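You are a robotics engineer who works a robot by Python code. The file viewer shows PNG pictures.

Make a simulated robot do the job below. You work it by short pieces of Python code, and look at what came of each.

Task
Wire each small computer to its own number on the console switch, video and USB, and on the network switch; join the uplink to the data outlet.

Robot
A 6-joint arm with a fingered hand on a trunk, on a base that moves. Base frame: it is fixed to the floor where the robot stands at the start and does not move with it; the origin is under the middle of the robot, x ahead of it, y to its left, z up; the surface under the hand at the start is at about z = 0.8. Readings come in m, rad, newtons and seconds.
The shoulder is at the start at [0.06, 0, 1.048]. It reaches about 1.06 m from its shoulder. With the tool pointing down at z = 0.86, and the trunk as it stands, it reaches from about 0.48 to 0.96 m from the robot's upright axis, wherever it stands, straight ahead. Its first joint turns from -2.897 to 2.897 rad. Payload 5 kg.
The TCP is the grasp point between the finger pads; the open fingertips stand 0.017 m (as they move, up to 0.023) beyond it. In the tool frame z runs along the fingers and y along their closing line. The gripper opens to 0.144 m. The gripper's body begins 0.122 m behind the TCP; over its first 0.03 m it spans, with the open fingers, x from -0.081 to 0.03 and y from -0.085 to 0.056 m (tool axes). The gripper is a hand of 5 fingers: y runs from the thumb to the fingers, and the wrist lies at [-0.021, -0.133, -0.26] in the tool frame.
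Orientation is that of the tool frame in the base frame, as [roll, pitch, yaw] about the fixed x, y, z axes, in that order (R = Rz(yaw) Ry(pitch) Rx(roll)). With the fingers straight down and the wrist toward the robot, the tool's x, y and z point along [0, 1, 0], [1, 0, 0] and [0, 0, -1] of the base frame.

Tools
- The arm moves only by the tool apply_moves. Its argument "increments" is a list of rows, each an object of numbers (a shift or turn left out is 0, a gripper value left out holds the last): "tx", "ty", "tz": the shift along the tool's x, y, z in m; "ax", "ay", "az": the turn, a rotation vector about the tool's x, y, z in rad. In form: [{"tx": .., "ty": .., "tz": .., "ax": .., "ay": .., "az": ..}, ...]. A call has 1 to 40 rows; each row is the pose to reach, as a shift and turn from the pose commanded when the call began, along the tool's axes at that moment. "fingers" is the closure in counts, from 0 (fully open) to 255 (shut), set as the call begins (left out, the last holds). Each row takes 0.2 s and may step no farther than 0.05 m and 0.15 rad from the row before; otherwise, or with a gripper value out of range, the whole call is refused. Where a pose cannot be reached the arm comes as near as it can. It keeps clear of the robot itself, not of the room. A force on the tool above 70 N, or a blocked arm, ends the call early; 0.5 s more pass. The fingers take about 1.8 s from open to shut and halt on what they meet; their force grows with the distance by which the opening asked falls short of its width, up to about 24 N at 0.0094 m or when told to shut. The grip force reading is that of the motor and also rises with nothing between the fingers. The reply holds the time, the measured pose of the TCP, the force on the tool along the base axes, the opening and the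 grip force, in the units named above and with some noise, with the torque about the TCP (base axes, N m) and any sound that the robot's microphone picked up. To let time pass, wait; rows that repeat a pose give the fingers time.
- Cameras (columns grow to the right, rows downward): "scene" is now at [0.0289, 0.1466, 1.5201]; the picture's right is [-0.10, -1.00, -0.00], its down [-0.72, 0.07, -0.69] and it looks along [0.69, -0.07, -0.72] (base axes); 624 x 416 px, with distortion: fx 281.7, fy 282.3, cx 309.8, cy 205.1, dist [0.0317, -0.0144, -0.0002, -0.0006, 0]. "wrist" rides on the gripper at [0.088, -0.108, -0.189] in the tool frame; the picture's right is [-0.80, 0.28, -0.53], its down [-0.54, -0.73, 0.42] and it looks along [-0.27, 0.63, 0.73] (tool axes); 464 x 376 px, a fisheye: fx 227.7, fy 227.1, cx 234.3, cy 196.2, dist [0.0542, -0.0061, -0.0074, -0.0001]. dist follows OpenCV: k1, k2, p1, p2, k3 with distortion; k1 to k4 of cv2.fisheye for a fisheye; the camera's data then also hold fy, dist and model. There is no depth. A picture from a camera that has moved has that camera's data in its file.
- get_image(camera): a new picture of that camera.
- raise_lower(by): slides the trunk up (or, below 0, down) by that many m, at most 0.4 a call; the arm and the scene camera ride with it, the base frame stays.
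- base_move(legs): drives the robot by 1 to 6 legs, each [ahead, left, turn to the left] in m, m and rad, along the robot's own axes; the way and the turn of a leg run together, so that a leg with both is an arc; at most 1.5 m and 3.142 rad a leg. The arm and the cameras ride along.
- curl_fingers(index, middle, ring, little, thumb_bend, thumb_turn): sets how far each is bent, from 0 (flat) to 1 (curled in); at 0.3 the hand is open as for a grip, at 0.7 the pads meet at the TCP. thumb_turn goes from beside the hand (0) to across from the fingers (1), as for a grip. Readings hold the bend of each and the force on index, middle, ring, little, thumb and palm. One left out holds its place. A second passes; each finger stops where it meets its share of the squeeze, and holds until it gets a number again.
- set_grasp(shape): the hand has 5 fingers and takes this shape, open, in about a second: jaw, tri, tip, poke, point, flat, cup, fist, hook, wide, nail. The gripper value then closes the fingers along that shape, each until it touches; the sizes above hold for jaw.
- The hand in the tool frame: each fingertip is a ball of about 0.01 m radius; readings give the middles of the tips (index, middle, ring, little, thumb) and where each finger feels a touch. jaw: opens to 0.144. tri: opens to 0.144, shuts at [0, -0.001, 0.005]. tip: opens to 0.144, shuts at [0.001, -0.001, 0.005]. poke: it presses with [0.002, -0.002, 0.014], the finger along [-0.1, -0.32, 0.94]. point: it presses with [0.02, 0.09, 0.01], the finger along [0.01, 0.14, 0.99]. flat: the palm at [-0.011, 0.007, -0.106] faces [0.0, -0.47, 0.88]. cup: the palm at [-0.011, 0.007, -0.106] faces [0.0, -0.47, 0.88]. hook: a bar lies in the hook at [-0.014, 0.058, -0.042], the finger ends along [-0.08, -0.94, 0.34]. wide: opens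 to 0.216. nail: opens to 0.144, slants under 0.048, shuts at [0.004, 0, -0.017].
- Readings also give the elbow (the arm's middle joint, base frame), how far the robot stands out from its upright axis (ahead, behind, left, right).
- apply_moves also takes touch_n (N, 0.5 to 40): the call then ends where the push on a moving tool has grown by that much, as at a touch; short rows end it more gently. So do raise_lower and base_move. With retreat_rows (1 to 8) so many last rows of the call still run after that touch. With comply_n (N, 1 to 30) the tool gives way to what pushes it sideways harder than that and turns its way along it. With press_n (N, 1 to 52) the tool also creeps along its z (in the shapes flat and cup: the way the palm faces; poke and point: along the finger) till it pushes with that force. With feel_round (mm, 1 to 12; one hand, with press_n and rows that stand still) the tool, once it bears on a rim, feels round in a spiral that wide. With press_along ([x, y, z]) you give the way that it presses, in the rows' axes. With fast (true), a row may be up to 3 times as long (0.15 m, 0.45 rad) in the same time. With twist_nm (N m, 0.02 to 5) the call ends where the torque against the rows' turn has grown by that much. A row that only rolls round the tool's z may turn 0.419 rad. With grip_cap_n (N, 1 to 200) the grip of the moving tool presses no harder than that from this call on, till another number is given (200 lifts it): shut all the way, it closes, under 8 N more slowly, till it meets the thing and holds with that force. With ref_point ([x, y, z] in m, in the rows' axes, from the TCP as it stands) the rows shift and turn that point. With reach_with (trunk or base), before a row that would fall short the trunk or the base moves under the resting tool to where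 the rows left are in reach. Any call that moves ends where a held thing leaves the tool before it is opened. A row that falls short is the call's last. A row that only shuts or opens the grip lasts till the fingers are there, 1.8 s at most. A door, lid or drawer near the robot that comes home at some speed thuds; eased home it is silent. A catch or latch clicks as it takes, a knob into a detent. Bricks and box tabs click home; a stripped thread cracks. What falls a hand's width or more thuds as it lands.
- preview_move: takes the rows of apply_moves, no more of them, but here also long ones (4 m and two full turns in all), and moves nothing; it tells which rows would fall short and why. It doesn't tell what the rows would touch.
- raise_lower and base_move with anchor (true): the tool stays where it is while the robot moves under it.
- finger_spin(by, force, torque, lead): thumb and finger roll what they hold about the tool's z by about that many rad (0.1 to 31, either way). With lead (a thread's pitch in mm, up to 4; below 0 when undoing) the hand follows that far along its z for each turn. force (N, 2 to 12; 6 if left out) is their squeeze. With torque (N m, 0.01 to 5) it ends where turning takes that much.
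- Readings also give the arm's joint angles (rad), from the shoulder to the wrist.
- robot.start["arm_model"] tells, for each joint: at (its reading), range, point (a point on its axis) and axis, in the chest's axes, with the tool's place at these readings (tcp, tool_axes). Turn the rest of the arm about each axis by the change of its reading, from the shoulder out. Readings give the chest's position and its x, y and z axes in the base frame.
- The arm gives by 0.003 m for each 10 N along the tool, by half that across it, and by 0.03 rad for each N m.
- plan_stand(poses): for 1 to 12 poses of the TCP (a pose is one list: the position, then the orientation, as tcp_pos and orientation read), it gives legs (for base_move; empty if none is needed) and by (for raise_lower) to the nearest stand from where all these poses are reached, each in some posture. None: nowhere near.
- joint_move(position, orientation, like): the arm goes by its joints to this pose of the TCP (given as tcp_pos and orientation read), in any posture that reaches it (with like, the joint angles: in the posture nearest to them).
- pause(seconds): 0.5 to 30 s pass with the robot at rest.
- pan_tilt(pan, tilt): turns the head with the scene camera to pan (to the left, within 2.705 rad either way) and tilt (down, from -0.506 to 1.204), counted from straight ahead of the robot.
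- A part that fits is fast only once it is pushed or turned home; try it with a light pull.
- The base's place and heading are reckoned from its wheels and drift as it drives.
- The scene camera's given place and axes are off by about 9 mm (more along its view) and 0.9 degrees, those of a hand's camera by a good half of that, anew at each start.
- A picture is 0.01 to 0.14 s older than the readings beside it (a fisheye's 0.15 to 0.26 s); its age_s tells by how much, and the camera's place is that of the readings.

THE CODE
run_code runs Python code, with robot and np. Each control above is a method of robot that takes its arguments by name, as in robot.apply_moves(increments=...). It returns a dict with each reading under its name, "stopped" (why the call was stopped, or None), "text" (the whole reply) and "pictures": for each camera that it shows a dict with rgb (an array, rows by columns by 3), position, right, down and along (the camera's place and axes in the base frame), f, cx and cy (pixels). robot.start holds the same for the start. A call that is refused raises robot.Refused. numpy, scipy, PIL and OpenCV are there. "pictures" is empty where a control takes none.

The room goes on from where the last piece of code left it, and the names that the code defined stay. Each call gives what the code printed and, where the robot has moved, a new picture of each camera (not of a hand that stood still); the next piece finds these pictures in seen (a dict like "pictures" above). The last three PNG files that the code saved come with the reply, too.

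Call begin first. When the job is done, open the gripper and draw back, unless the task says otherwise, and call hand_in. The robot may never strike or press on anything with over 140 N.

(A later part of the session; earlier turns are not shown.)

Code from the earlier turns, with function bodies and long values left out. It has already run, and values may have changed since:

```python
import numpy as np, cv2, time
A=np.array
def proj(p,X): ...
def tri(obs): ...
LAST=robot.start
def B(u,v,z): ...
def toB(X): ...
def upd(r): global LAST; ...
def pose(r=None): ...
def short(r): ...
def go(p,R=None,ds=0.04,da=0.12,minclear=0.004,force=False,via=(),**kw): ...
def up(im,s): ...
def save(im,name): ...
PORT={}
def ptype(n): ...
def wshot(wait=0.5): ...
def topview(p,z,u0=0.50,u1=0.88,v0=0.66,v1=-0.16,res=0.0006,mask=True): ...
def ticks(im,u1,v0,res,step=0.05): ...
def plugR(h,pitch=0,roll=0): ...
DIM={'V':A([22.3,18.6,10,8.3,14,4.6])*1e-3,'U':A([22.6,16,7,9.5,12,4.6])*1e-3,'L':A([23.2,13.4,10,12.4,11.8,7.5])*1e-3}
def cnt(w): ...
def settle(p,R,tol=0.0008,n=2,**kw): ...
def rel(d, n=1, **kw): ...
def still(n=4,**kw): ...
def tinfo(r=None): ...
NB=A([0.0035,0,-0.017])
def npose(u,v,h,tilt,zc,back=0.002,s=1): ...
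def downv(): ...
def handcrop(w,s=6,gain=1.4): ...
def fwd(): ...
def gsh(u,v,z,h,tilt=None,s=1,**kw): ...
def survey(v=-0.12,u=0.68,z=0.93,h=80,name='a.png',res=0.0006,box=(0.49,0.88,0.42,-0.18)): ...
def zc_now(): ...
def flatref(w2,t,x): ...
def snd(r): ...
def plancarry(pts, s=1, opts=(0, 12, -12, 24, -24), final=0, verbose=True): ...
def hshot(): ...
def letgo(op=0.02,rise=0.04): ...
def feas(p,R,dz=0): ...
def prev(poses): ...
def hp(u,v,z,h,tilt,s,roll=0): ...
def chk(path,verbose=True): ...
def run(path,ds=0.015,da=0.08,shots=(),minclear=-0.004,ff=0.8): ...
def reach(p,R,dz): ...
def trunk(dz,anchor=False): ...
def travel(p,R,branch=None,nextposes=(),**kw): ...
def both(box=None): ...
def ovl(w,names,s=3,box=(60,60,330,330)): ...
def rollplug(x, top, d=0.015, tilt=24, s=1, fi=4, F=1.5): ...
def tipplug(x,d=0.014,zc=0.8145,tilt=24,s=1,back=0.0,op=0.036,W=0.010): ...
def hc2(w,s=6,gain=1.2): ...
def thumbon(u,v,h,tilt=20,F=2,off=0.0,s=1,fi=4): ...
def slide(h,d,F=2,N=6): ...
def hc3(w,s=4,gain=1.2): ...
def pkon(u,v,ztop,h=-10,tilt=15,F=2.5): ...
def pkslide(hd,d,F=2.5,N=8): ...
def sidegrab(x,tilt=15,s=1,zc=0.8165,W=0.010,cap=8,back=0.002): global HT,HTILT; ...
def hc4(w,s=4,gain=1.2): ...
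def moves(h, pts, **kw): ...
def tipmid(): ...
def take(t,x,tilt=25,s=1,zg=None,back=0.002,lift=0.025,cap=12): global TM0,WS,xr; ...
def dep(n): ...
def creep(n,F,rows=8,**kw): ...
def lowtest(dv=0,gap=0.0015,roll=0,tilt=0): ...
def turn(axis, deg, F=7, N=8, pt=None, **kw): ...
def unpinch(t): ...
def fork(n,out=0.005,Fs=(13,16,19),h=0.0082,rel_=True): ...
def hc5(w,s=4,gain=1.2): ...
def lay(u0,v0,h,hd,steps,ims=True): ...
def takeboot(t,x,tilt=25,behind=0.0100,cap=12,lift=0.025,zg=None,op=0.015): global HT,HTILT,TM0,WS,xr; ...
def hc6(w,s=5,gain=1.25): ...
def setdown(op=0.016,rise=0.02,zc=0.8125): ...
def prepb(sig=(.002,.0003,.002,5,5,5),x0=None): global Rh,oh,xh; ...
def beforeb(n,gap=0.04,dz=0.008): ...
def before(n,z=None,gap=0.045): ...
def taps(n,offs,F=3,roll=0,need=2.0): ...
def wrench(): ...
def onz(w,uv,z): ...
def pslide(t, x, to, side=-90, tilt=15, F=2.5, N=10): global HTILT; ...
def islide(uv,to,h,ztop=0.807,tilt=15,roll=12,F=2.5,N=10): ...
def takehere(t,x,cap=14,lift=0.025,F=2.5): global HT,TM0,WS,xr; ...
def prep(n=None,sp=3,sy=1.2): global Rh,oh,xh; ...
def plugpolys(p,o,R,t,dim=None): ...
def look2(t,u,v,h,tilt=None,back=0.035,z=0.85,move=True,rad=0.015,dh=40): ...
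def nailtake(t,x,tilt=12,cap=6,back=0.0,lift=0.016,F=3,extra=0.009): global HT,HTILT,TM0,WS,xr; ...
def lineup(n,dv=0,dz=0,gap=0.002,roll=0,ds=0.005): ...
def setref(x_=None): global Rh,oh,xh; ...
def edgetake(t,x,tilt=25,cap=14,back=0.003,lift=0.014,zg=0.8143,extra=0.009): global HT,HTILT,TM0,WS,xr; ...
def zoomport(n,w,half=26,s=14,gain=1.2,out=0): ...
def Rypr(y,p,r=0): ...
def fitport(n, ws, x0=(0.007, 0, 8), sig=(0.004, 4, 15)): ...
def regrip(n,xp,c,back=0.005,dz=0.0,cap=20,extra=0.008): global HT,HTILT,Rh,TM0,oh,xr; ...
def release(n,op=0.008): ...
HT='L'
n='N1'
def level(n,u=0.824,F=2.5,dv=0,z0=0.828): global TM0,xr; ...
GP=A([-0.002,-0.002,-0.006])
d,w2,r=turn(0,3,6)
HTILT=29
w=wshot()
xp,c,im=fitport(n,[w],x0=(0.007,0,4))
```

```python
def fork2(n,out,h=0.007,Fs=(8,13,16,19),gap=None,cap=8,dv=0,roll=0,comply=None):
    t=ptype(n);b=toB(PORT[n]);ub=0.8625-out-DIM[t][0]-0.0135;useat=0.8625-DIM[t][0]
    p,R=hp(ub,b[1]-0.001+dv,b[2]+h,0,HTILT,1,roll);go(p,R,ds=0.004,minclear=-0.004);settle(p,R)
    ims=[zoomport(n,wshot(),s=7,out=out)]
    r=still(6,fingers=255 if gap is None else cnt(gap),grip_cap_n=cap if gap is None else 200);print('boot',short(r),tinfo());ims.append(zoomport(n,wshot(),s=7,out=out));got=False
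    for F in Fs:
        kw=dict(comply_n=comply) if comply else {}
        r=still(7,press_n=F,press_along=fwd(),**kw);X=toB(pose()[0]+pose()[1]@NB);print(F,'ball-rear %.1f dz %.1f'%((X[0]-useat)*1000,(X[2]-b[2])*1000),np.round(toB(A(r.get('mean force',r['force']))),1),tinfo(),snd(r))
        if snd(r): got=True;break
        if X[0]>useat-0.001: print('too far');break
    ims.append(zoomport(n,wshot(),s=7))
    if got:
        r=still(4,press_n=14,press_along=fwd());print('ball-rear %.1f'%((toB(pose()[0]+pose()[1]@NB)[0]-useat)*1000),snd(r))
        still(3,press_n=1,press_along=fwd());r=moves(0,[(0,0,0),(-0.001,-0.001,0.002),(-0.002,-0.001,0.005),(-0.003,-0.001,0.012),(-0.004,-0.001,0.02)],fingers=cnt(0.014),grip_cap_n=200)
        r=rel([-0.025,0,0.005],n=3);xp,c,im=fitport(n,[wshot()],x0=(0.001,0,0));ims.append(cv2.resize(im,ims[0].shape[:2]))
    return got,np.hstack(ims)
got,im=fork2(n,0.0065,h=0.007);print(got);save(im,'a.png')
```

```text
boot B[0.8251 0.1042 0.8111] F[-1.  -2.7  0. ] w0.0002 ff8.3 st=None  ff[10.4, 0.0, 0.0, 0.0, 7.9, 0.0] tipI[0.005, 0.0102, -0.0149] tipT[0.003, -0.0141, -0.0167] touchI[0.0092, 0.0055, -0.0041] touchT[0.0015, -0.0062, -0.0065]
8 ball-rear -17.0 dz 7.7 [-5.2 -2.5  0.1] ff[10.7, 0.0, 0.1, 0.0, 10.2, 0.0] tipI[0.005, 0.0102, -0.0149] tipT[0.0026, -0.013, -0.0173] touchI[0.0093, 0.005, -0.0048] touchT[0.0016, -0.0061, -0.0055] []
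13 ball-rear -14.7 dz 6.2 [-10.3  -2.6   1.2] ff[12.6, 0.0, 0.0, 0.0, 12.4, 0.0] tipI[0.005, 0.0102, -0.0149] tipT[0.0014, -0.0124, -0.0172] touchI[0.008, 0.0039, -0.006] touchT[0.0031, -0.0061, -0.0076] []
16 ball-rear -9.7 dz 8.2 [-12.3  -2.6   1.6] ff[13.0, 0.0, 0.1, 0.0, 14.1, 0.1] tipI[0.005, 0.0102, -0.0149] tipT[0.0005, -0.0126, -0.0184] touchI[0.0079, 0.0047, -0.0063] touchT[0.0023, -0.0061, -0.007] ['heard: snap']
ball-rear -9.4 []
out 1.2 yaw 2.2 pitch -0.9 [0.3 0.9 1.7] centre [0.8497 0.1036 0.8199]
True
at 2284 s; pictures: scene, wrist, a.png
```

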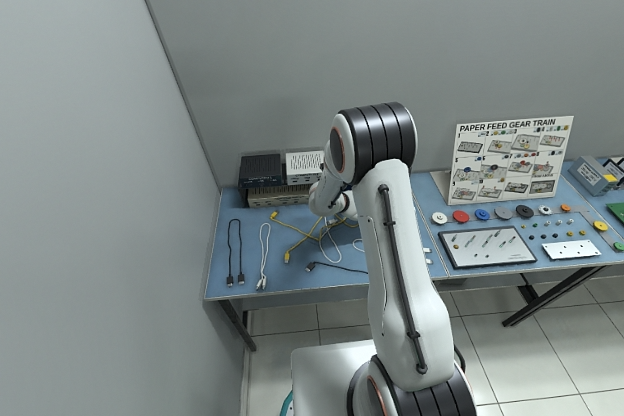

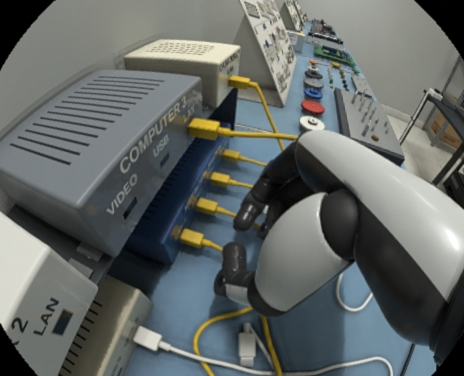

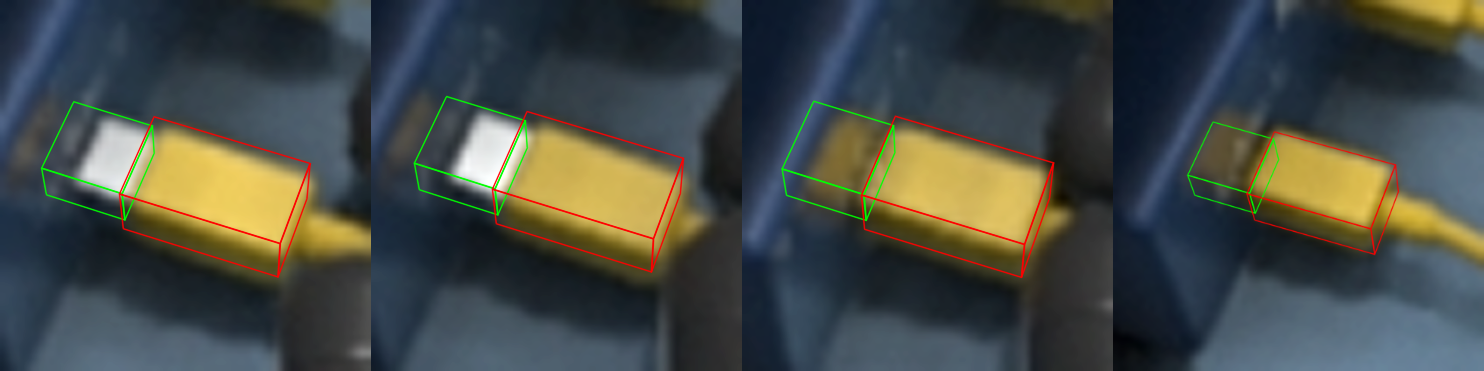

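```python
rel([-0.02,0.02,0.05],n=3);HTILT=25
w1=survey(v=0.10,u=0.66,z=0.93,h=70,box=(0.49,0.88,0.58,-0.12),res=0.0005)
```

```text
off by 0.0053 0.005 time: 2288.4
tcp_pos: [0.6652, -0.0765, 0.9109]
orientation: [-3.138, -0.259, 0.95]
force: [0.2, -0.2, -0.1]
torque: [-0.01, -0.02, 0.02]
width: 0.0145
finger_force: 0.0
shape: nail
bend: [0.73, 0.93, 0.95, 0.96, 0.51, 1.0]
finger forces: [0.1, 0.0, 0.1, 0.0, 0.0, 0.0]
fingertips: [[0.0038, 0.0187,
at 2289 s; pictures: scene, wrist, a.png
```

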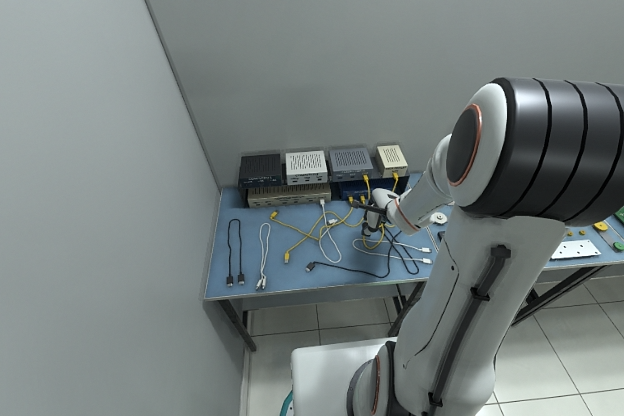

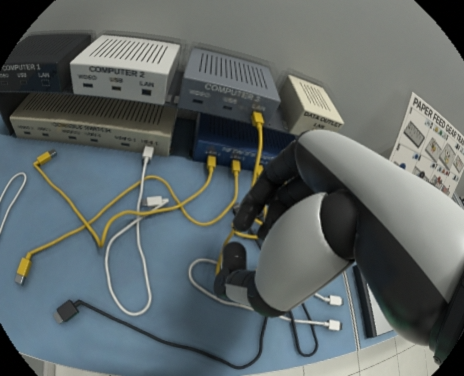

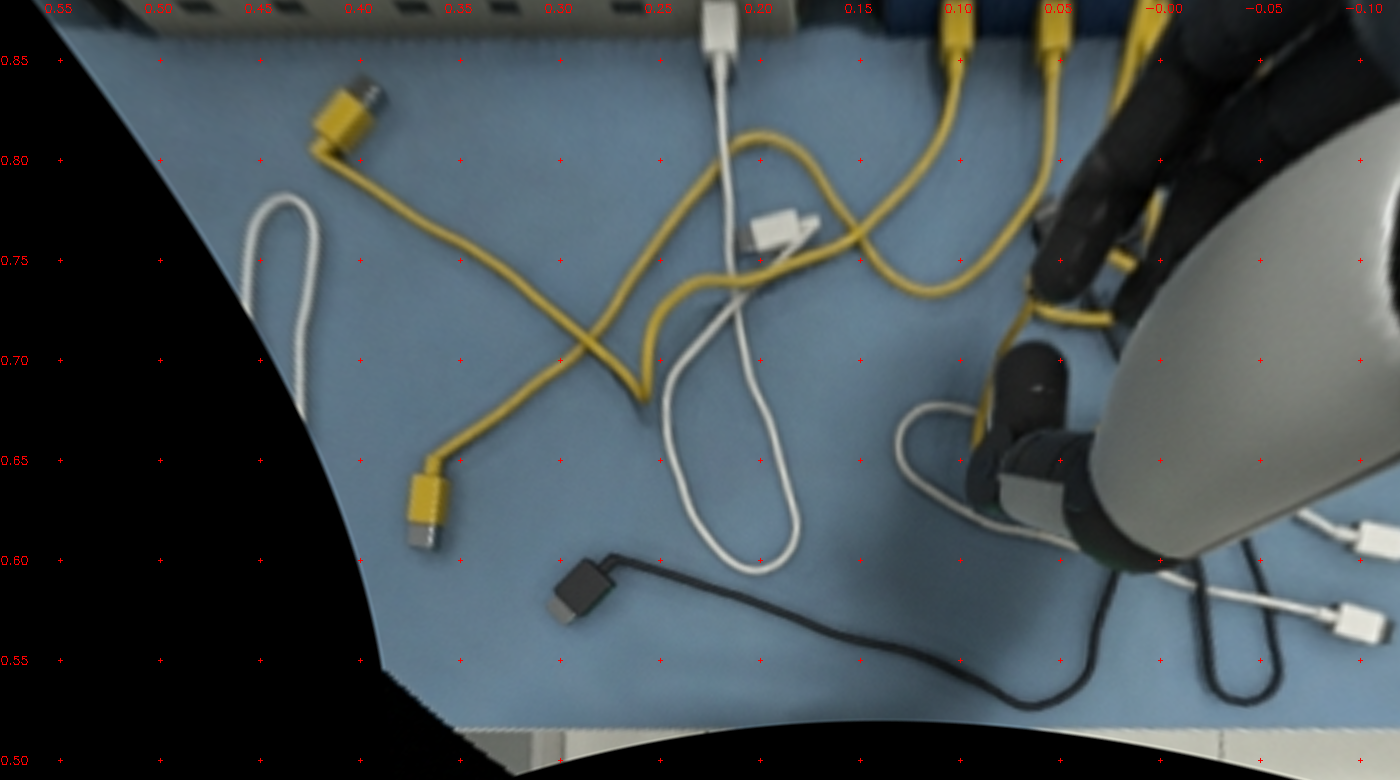

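```python
def colmask(im,t):
    im=im.astype(np.float32);s=im.sum(-1)+1;blue=(im[...,2]-im[...,0])/s;bg=np.median(im.reshape(-1,3),0);b0=(bg[2]-bg[0])/bg.sum()
    if t=='L': return np.clip((-blue)/0.12,0,1)
    if t=='U': return np.clip((b0*0.75-blue)/(b0*0.5),0,1)*np.clip((im[...,0]/bg[0]-1.0)/0.3,0,1)*(blue>-0.1)
    return np.clip((0.75-im[...,2]/bg[2])/0.25,0,1)*np.clip((b0*0.9-blue)/(b0*0.4),0,1)*(blue>-0.1)
def findlead(w,t,u,v,h,wid=0.010,z=0.802):
    f=A([np.cos(np.radians(h)),np.sin(np.radians(h))]);l=A([-f[1],f[0]]);S=np.arange(-0.01,0.0101,0.002);T=np.arange(-0.02,0.0201,0.0005)
    P=A([B(*(A([u,v])+f*s+l*t_),z) for s in S for t_ in T]);q=proj(w,P).astype(np.float32).reshape(len(S),len(T),2)
    im=cv2.remap(w['rgb'],q[...,0],q[...,1],cv2.INTER_LINEAR);m=colmask(im,t)**2*(np.abs(T)<wid);c=(m*T).sum(1)/(m.sum(1)+1e-6)
    a,b=np.polyfit(S,c,1,w=np.minimum(m.sum(1),3)+1e-3);X=A([u,v])+l*b;print('lead',np.round(X,4),round(h+np.degrees(np.arctan(a)),1),np.round(m.sum(1).mean(),1));return X[0],X[1],h+np.degrees(np.arctan(a))
def pinch2(t,u,v,h,tilt=15,roll=0,op=0.012,cap=8,nxt=(),lift=0.02,refine=True):
    global HTILT,HT
    HTILT=tilt;HT=t
    if refine:
        travel(*npose(u,v,h,tilt,0.85,back=0.03),nextposes=[hp(u,v,0.812,h,tilt,1,roll)]+list(nxt),branch=-1,fingers=cnt(0.036),grip_cap_n=200);u,v,h=findlead(wshot(),t,u,v,h)
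    p,R=hp(u,v,0.832,h,tilt,1,roll);p=p+plugR(h)[:,1]*-0.001
    travel(p,R,branch=-1,fingers=cnt(op),grip_cap_n=200);still(3);settle(p,R)
    rel([0,0,-(zc_now()-0.811)],n=10,touch_n=2.5);still(4,press_n=2,press_along=downv());print('down zc %.4f'%zc_now(),tinfo())
    w1=wshot();r=still(7,fingers=255,grip_cap_n=cap,press_n=2,press_along=downv());print('shut',short(r),tinfo());w2=wshot()
    rel([0,0,lift],n=4);return np.hstack([handcrop(w_,4) for w_ in (w1,w2,wshot())])
im=pinch2('L',0.765,0.36,57,tilt=20);save(im,'a.png')
```

```text
off by 0.0056 0.006 time: 2291.6
tcp_pos: [0.8103, 0.1236, 0.8377]
orientation: [3.138, -0.345, 0.729]
force: [-0.6, -0.4, 0.4]
torque: [-0.03, 0.02, 0.0]
width: 0.0355
finger_force: 0.1
shape: nail
bend: [0.7, 0.93, 0.95, 0.96, 0.48, 1.0]
finger forces: [0.1, 0.0, 0.0, 0.0, 0.1, 0.0]
fingertips: [[0.0025, 0.0274, -0.0
lead [0.7645 0.3603] 63.4 12.3
down zc 0.8114 ff[0.0, 0.0, 0.0, 0.0, 2.8, 0.1] tipI[0.004, 0.0172, -0.016] tipT[0.0025, -0.0168, -0.0179] touchINone touchT[-0.0019, -0.0102, -0.0072]
shut B[0.7673 0.3626 0.7946] F[-0.   0.1  0.9] w0.0001 ff3.9 st=None  ff[0.2, 0.0, 0.0, 0.0, 0.6, 0.0] tipI[0.0055, 0.007, -0.0153] tipT[0.0033, -0.0113, -0.018] touchINone touchT[-0.0022, -0.0019, -0.0068]
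at 2303 s; pictures: scene, wrist, a.png
```

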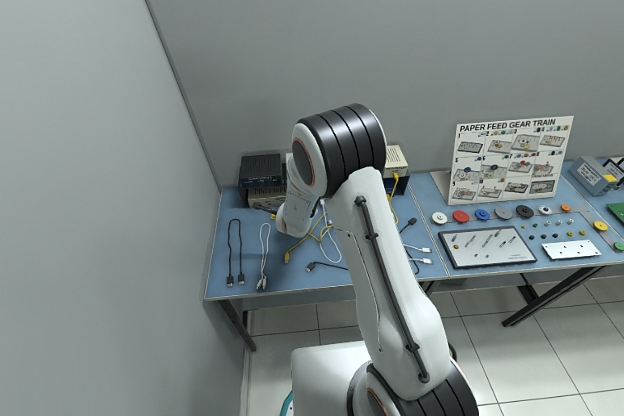

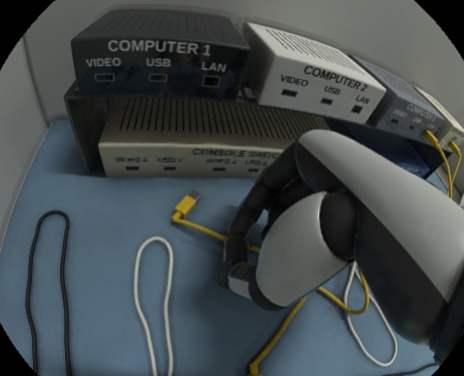

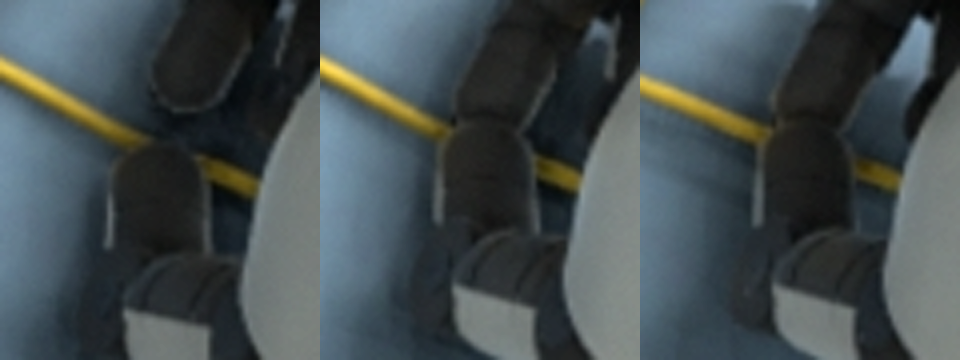

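```python
path=plancarry([(0.765,0.35,0.90,63),(0.78,0.36,1.0,63),(0.815,0.385,1.07,63)],final=1)
run(path,ds=0.012,shots=(1,2),ff=-1)
```

```text
plan 0.4 [-0.36  0.3   0.    1.87  2.48 -0.45 -1.42]
0 B[0.768  0.3522 0.8824] F[ 0.1 -0.7 -0.9] w0.0001 ff3.7 st=None  0.0 []
1 B[0.7791 0.3616 0.9827] F[0.5 0.1 0.1] w0.0001 ff3.8 st=None  0.1 []
2 B[0.8167 0.3882 1.0538] F[ 0.7 -0.1  0.1] w0.0001 ff3.3 st=None  0.0 []
at 2310 s; pictures: scene, wrist, a.png
```

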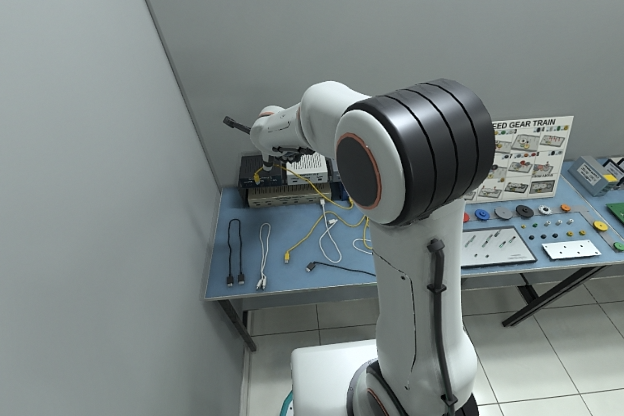

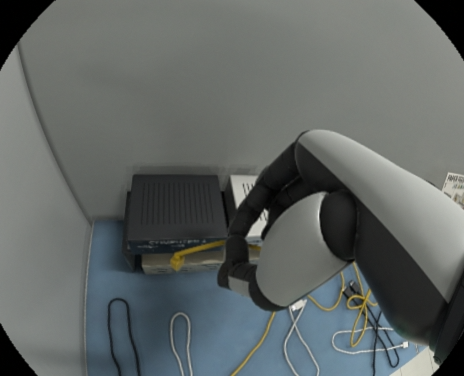

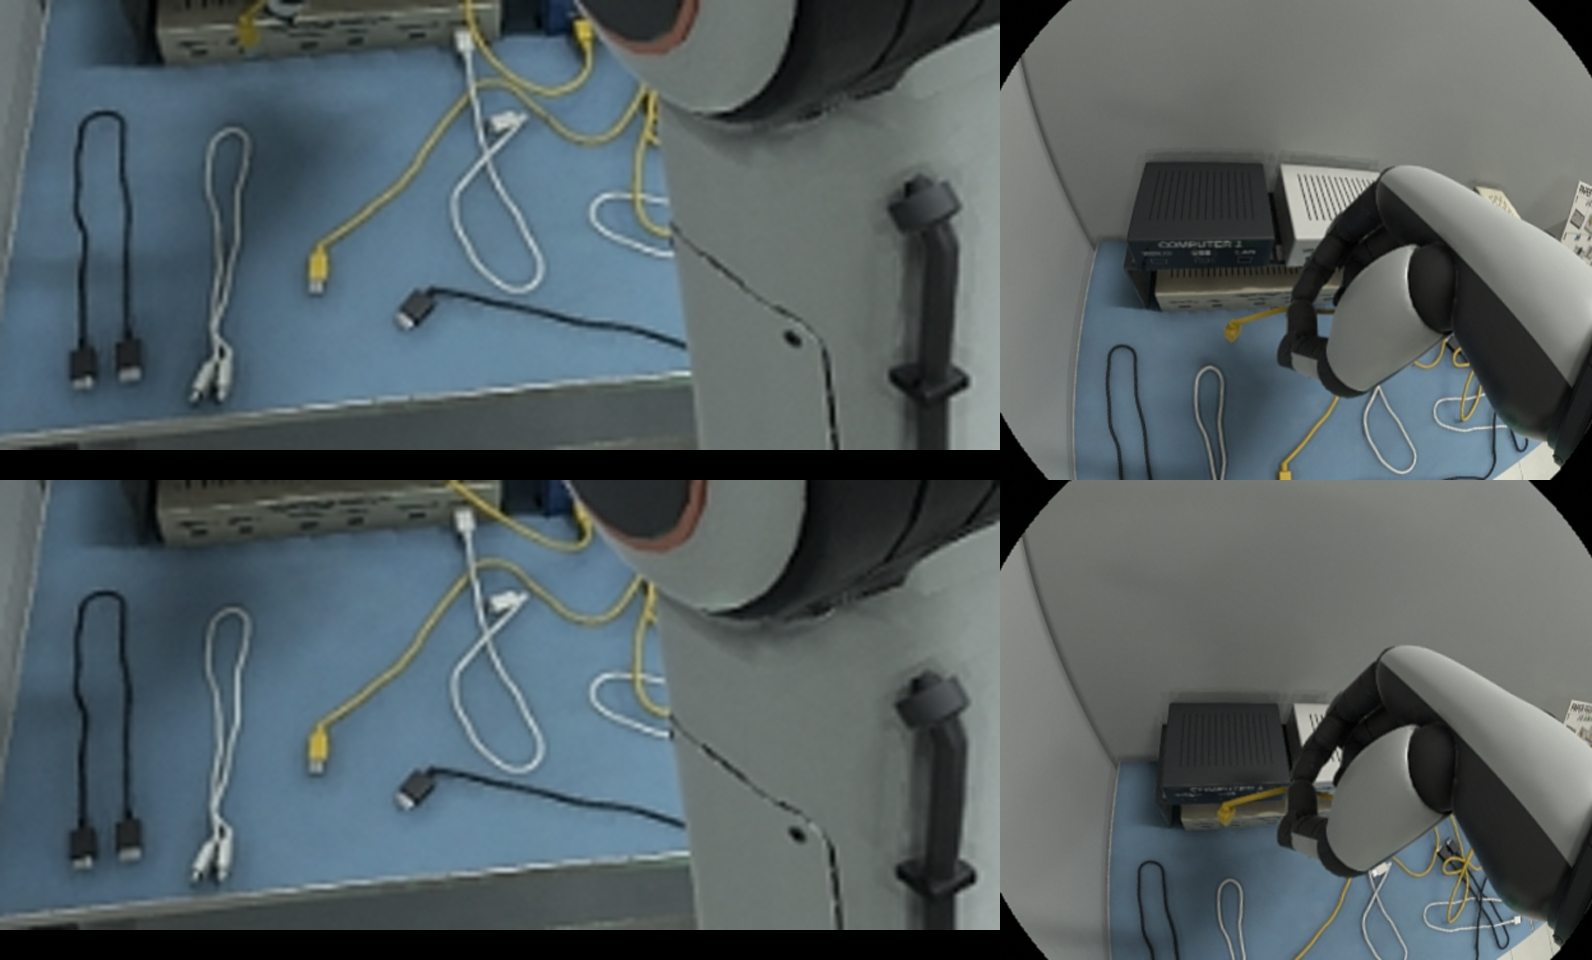

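```python
path=plancarry([(0.815,0.42,1.02,63),(0.80,0.435,0.98,55),(0.78,0.44,0.92,55)],final=0)
run(path,ds=0.008,shots=(2,),ff=-1);still(5);w=wshot();save(np.clip(up(w['rgb'][215:315,130:250],7)*1.6,0,255).astype(np.uint8),'b.png')
```

```text
plan 0.3 [-0.53  0.57  0.    1.92  1.85 -0.54 -0.46]
0 B[0.8169 0.4213 1.0033] F[-0.2 -0.6 -0.6] w0.0001 ff3.4 st=None  0.0 []
1 B[0.8    0.4365 0.964 ] F[ 0.3 -0.  -0.4] w0.0001 ff4.2 st=None  0.1 []
2 B[0.7828 0.4438 0.9008] F[-0.2  0.  -0.7] w0.0001 ff3.2 st=None  0.1 []
at 2319 s; pictures: scene, wrist, a.png, b.png
```

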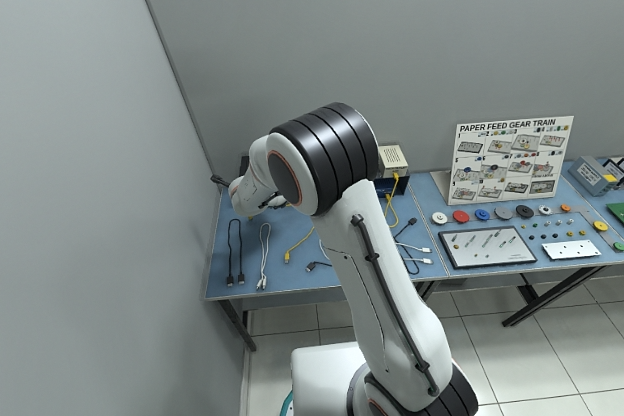

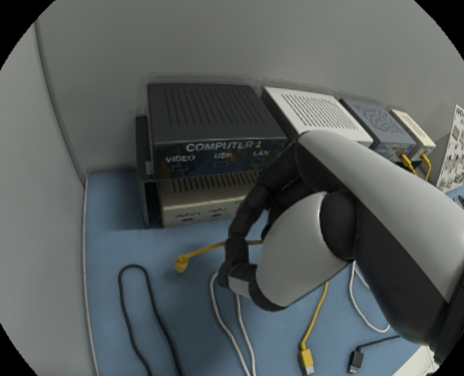

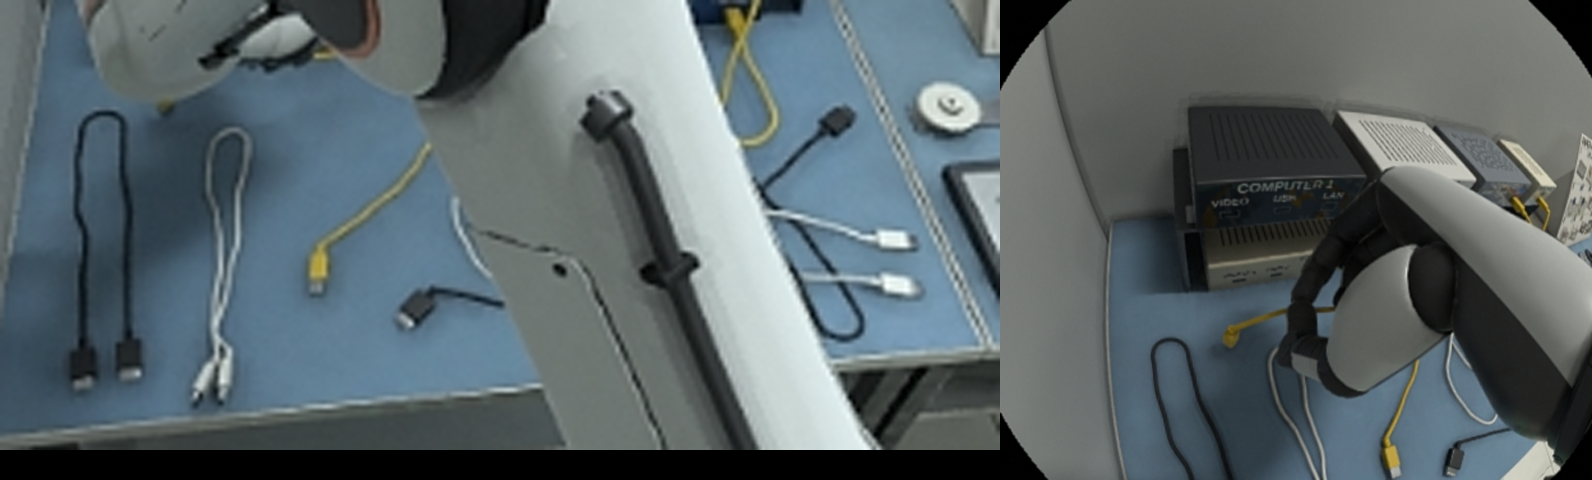

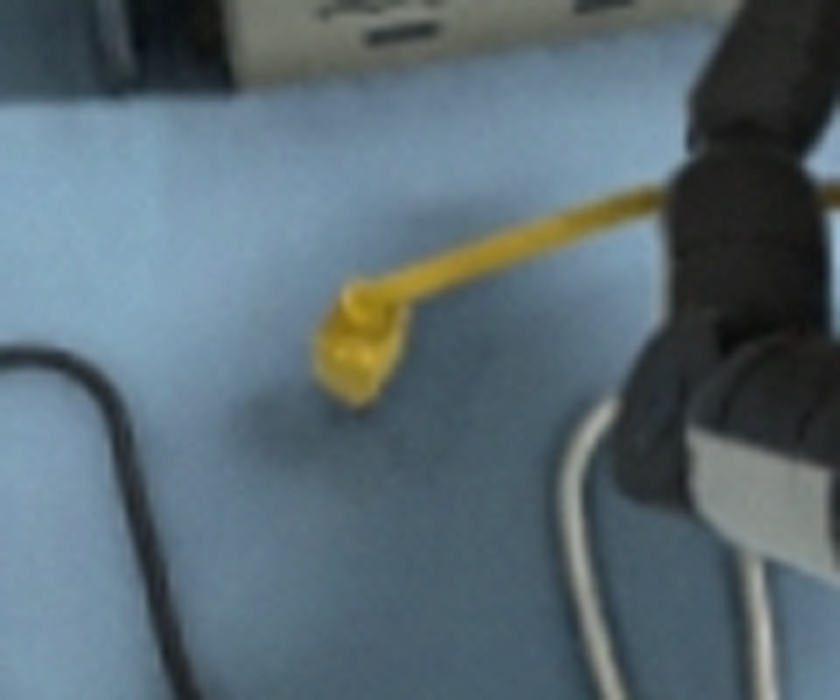

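```python
gsh(0.745,0.345,0.915,55,ds=0.008,minclear=-0.004);upd(robot.pause(seconds=2));w=wshot();h_=hshot()
c2=proj(h_,B(0.745,0.39,0.86)[None])[0].astype(int);print(c2)
save(np.hstack([np.clip(up(w['rgb'][215:315,130:250],7)*1.6,0,255).astype(np.uint8),up(h_['rgb'][c2[1]-35:c2[1]+35,c2[0]-35:c2[0]+35],10)]),'b.png')
```

```text
[276 220]
at 2324 s; pictures: scene, wrist, b.png
```

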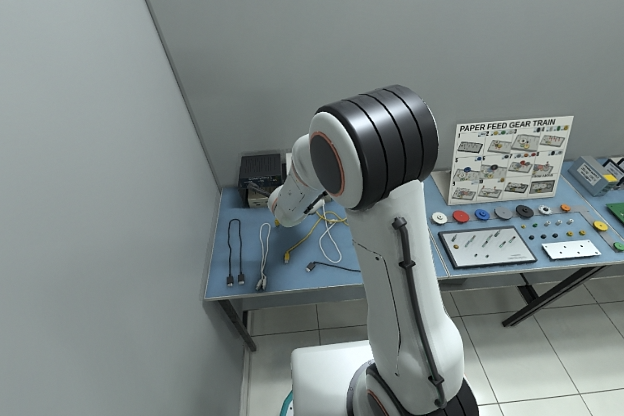

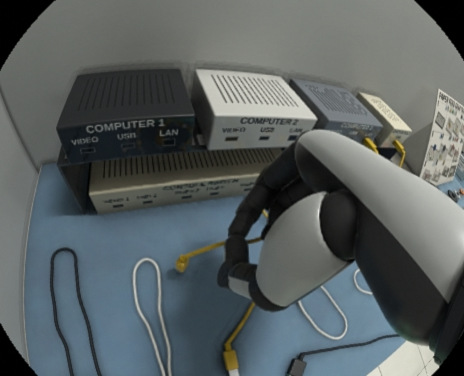

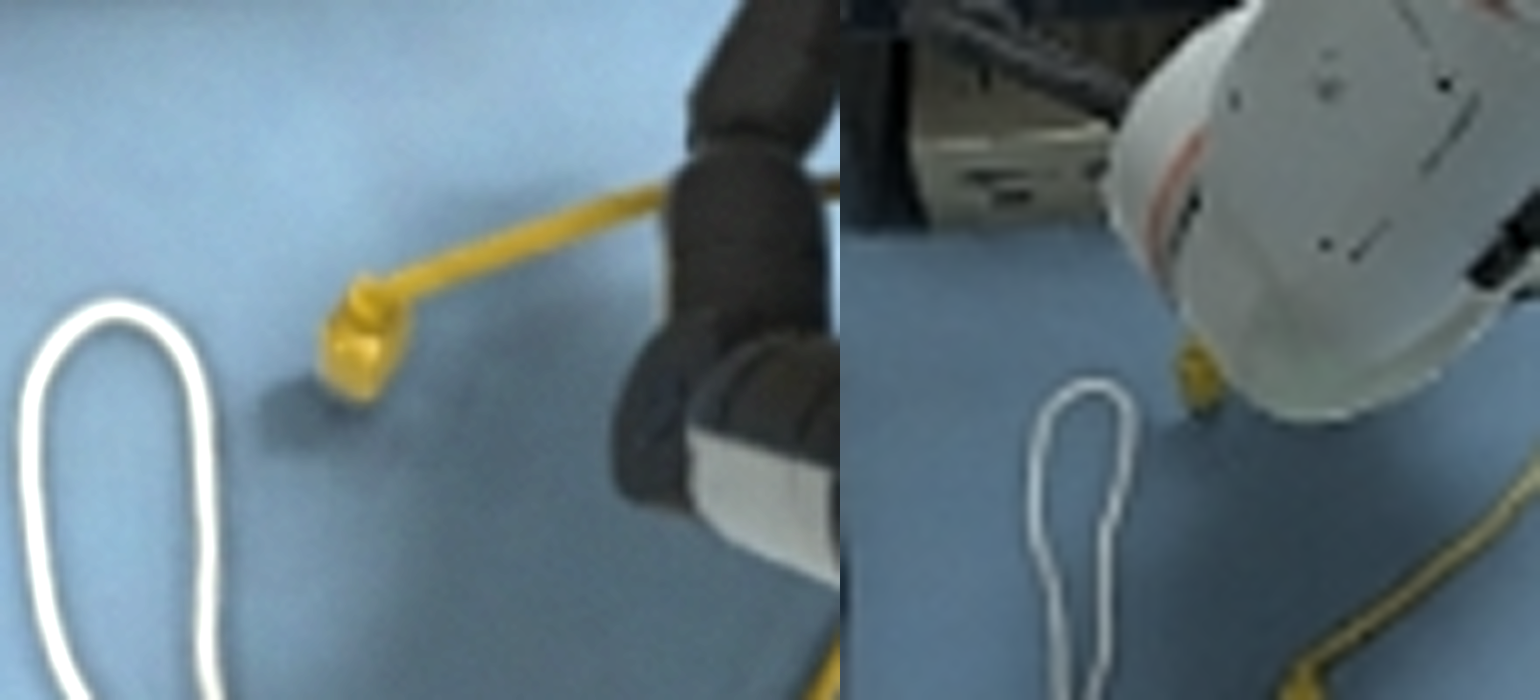

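```python
X,e=tri([(h_,A([277.,226.])),(w,A([182.5,267.]))]);b=toB(X);print(b,e)
zt=0.915-(b[2]-0.80);print(zt)
im=lay(0.745,0.345,55,60,[(0,zt+0.004),(0.006,zt-0.002),(0.02,zt-0.012),(0.034,zt-0.028),(0.040,zt-0.045)]);save(np.clip(im*1.4,0,255).astype(np.uint8),'a.png')
```

```text
[0.7565 0.3922 0.815 ] [0.5342939009397091, 1.4834598246963864]
0.9000325589872369
at 2332 s; pictures: scene, wrist, a.png
```

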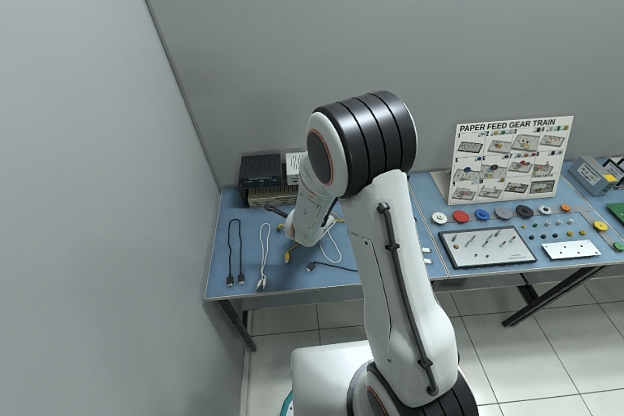

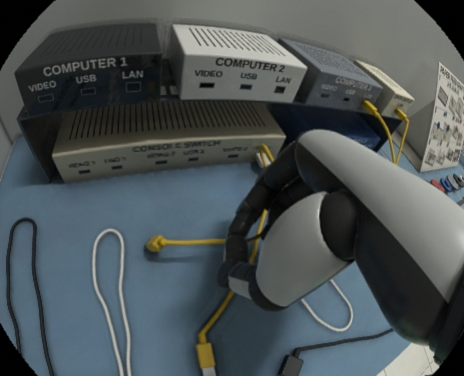

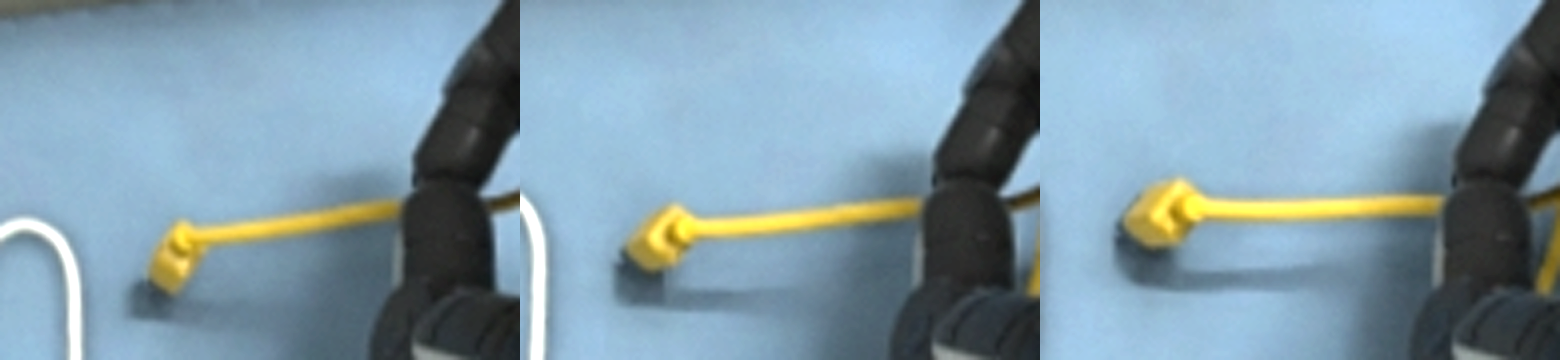

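```python
c=toB(pose()[0]+pose()[1]@NB);im=lay(c[0],c[1],55,45,[(0.008,0.852),(0.022,0.842),(0.034,0.828),(0.040,0.816)]);save(np.clip(im*1.4,0,255).astype(np.uint8),'a.png')
```

```text
at 2339 s; pictures: scene, wrist, a.png
```

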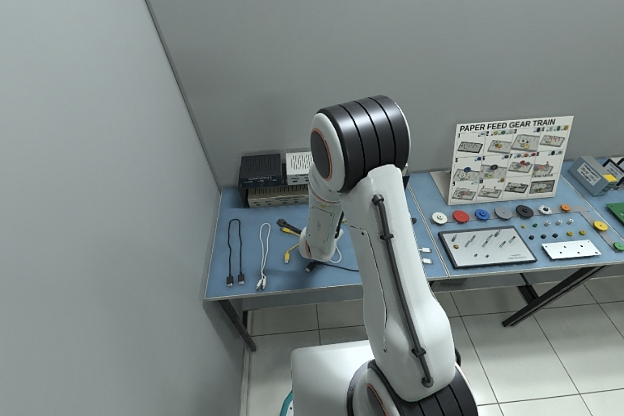

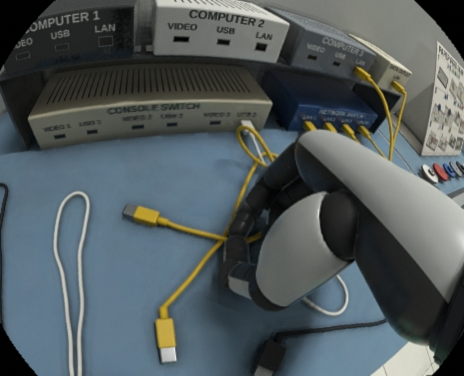

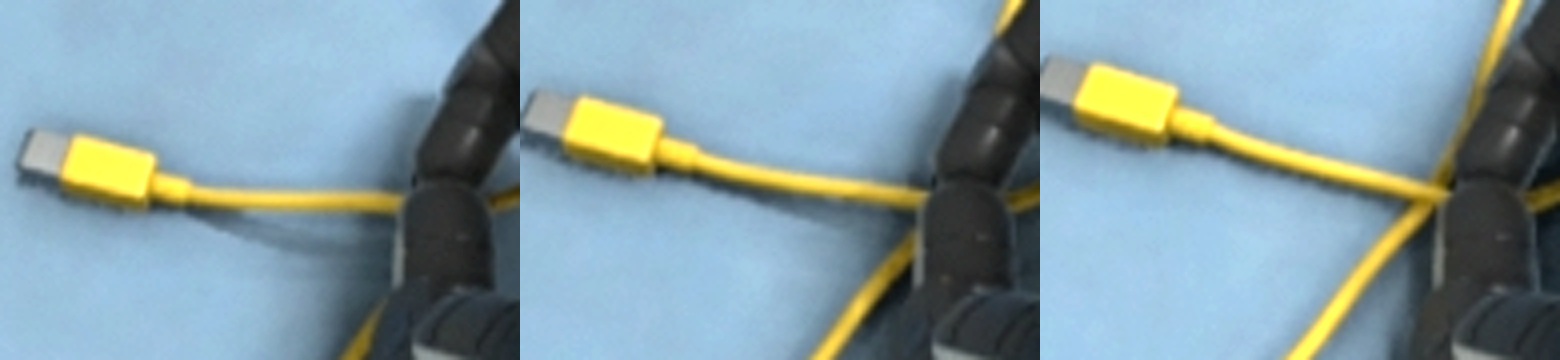

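```python
letgo(0.02,0.07);HTILT=25
travel(*npose(0.72,0.13,80,20,0.90),branch=-1,fingers=cnt(0.036));w=wshot()
save(ticks(topview(w,0.805,0.58,0.88,0.46,0.02,0.00035),0.88,0.46,0.00035),'a.png')
```

```text
jmove B[0.7197 0.1295 0.8826] F[ 1.1 -0.4  0.2] w0.0324 ff0.1 st=None  [0.318, 0.445, 0.0, 2.227, -1.023, -0.459, 1.335]
at 2348 s; pictures: scene, wrist, a.png
```

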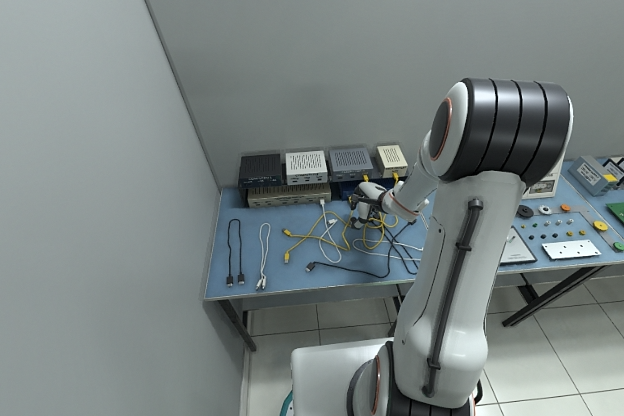

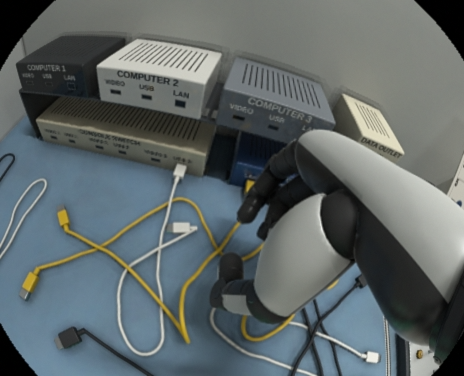

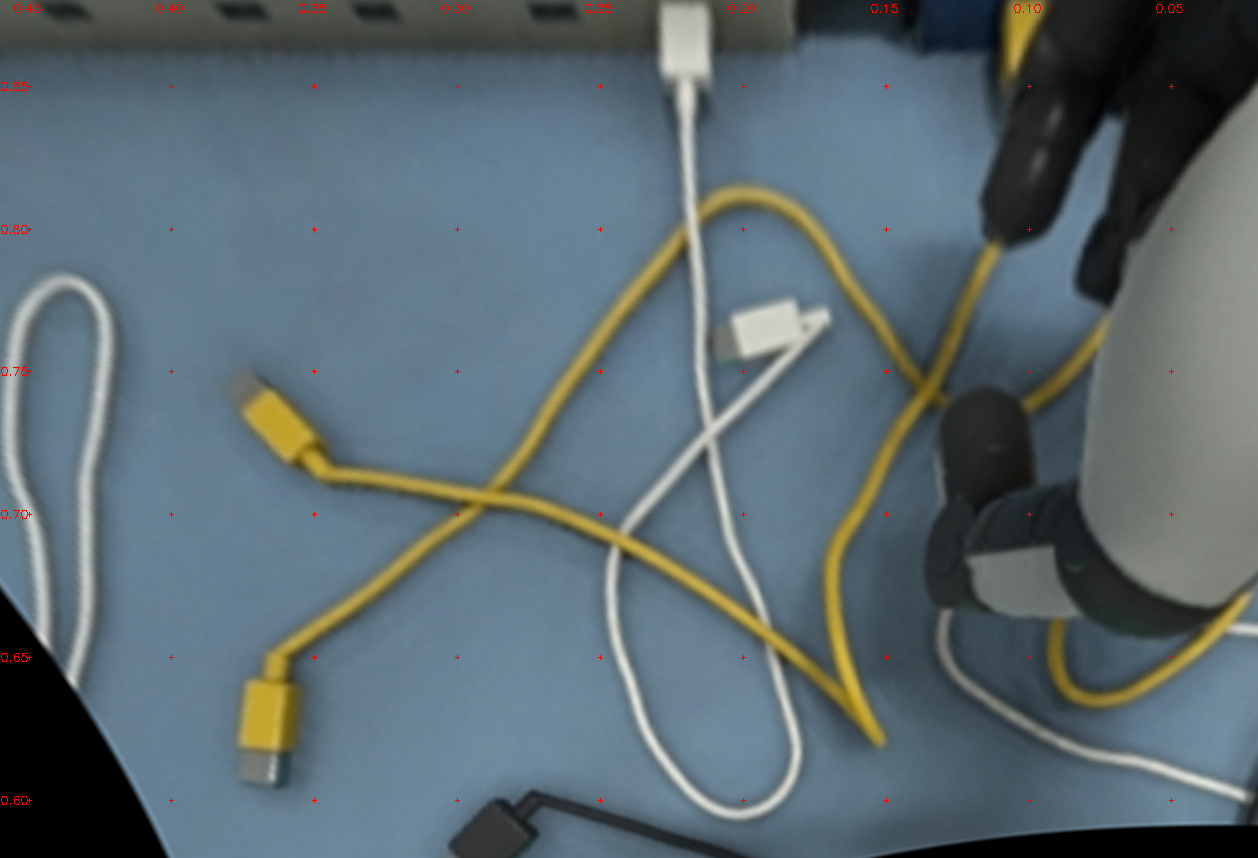

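```python
HTILT=15;x,im0,w=look2('U',0.765,0.192,100,tilt=15,dh=20,rad=0.008)
p,R=npose(*x,15,0.828,back=0.0);p=p+plugR(x[2])[:,1]*(-0.001);HT='U'
go(p,R,fingers=cnt(0.016+0.003),grip_cap_n=200);still(2);settle(p,R)
rel([0,0,-(zc_now()-0.8135)],n=7,touch_n=2.5);still(5,press_n=2.5,press_along=downv());print('zc %.4f'%zc_now(),tinfo(),LAST['mean force']);w1=wshot()
save(np.hstack([cv2.resize(im0,(450,450)),handcrop(w1,5)]),'a.png')
```

```text
plug [  0.7626   0.1916 105.1501] coarse [  0.763   0.192 100.   ] 0.8
zc 0.8150 ff[0.1, 0.0, 0.0, 0.0, 0.0, 0.0] tipI[0.0038, 0.02, -0.0158] tipT[0.0029, -0.0205, -0.0187] touchINone touchTNone [-0.32, -0.28, 2.3]
at 2356 s; pictures: scene, wrist, a.png
```

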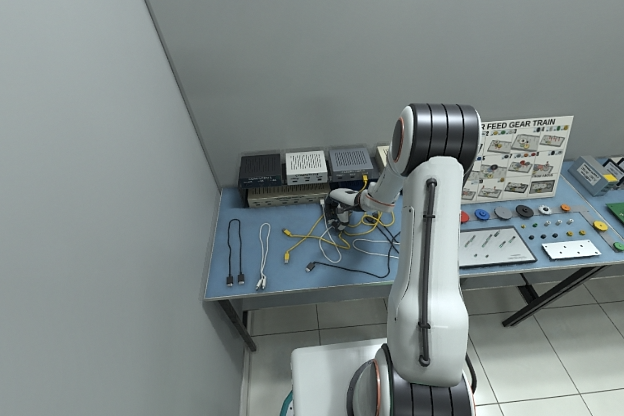

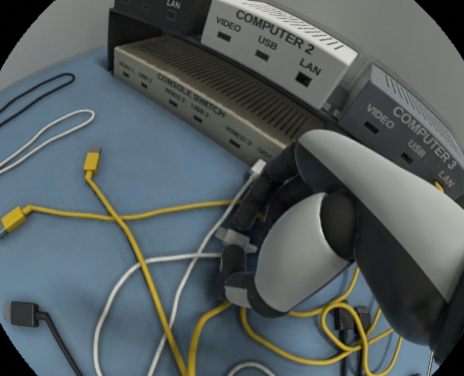

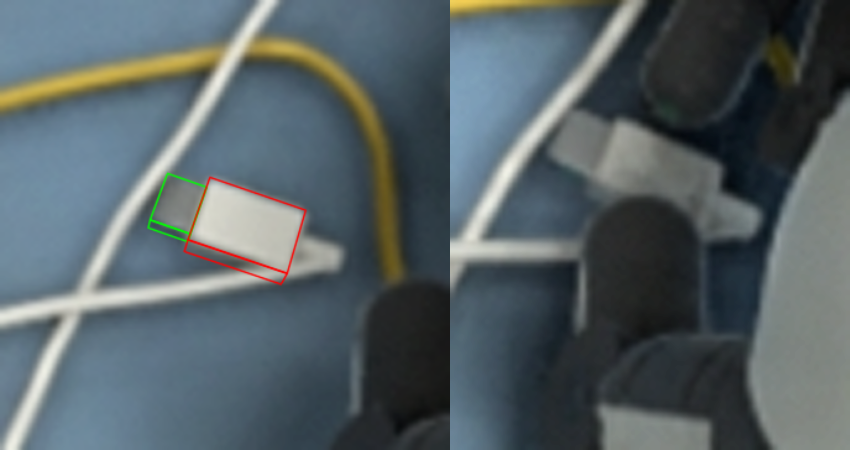

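```python
r=still(10,fingers=255,grip_cap_n=14);print(zc_now(),short(r),tinfo());w2=wshot()
rel([0,0,0.02],n=5);still(3);print(short(LAST),tinfo());w3=wshot()
save(np.clip(np.hstack([handcrop(w_,5) for w_ in (w2,w3)])*1.2,0,255).astype(np.uint8),'a.png')
```

```text
0.8139253666903195 B[0.7638 0.1928 0.7966] F[-1.4 -1.3  4.7] w0.0091 ff14.1 st=None  ff[11.8, 0.0, 0.0, 0.0, 9.0, 0.1] tipI[0.0048, 0.0137, -0.0157] tipT[0.0028, -0.0162, -0.018] touchI[-0.0006, 0.0067, -0.0086] touchT[0.0003, -0.0096, -0.0092]
B[0.7639 0.1932 0.8153] F[-0.3 -0.4 -0.6] w0.0090 ff13.9 st=None  ff[11.4, 0.0, 0.0, 0.1, 11.4, 0.0] tipI[0.0049, 0.0138, -0.0158] tipT[0.0028, -0.0162, -0.018] touchI[-0.0013, 0.007, -0.0077] touchT[-0.0014, -0.0088, -0.0084]
at 2362 s; pictures: scene, wrist, a.png
```

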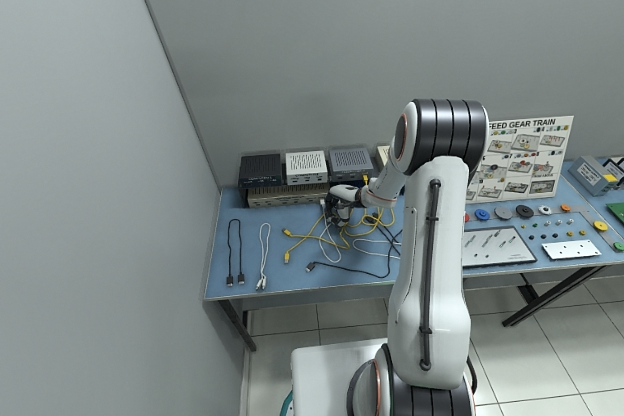

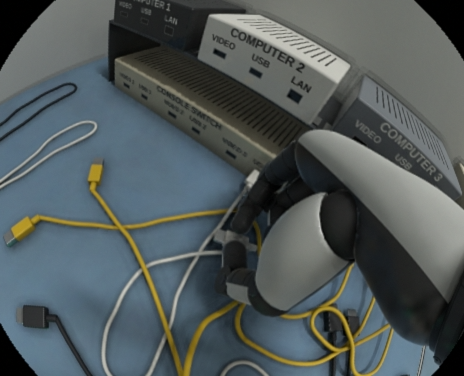

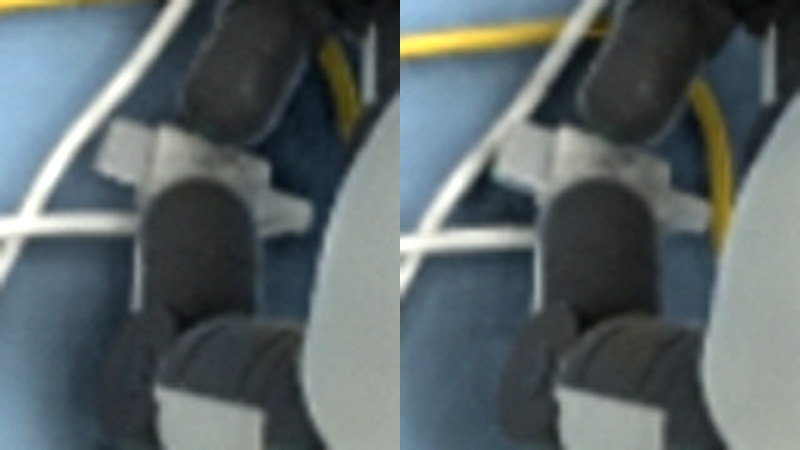

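```python
n='P3U';TM0=tipmid();xr,im0=flatref(w2,'U',(0.7626,0.1916,105))
path=plancarry([(0.765,0.185,0.875,80),(0.77,0.165,0.94,40),(0.79,0.125,1.0,5),(0.83,0.115,1.0,0)])
run(path,ds=0.01,da=0.06,shots=(1,3));im1=prep(n,sp=3);save(np.hstack([im0,im1]),'b.png')
```

```text
flatref [ 0.0028 -0.0008 -0.0076  4.4893 -0.0101 -0.01  ]
plan 0.73 [-0.13  0.55  0.    1.67  2.59 -1.14 -0.5 ]
0 B[0.7648 0.1863 0.8576] F[-0.4 -0.3 -0.2] w0.0086 ff13.8 st=None  11.3 []
1 B[0.7704 0.1643 0.9221] F[ 0.4 -0.4 -0.2] w0.0086 ff14.1 st=None  11.1 []
2 B[0.7921 0.1257 0.9821] F[ 0.2 -0.5 -1. ] w0.0086 ff13.6 st=None  11.0 []
3 B[0.8293 0.1138 0.9831] F[-0.5 -0.1 -0.7] w0.0086 ff13.9 st=None  11.0 []
hand [ 0.0017 -0.001  -0.0096  3.5374 -2.8768  0.0176] ref [ 0.0028 -0.0008 -0.0076  4.4893 -0.0101 -0.01  ] w 0.0086 ff[11.0, 0.0, 0.1, 0.0, 11.1, 0.0] tipI[0.0049, 0.0138, -0.0158] tipT[0.0028, -0.0162, -0.018] touchI[0.0004, 0.0075, -0.0084] touchT[0.0002, -0.0086, -0.0094]
at 2373 s; pictures: scene, wrist, a.png, b.png
```

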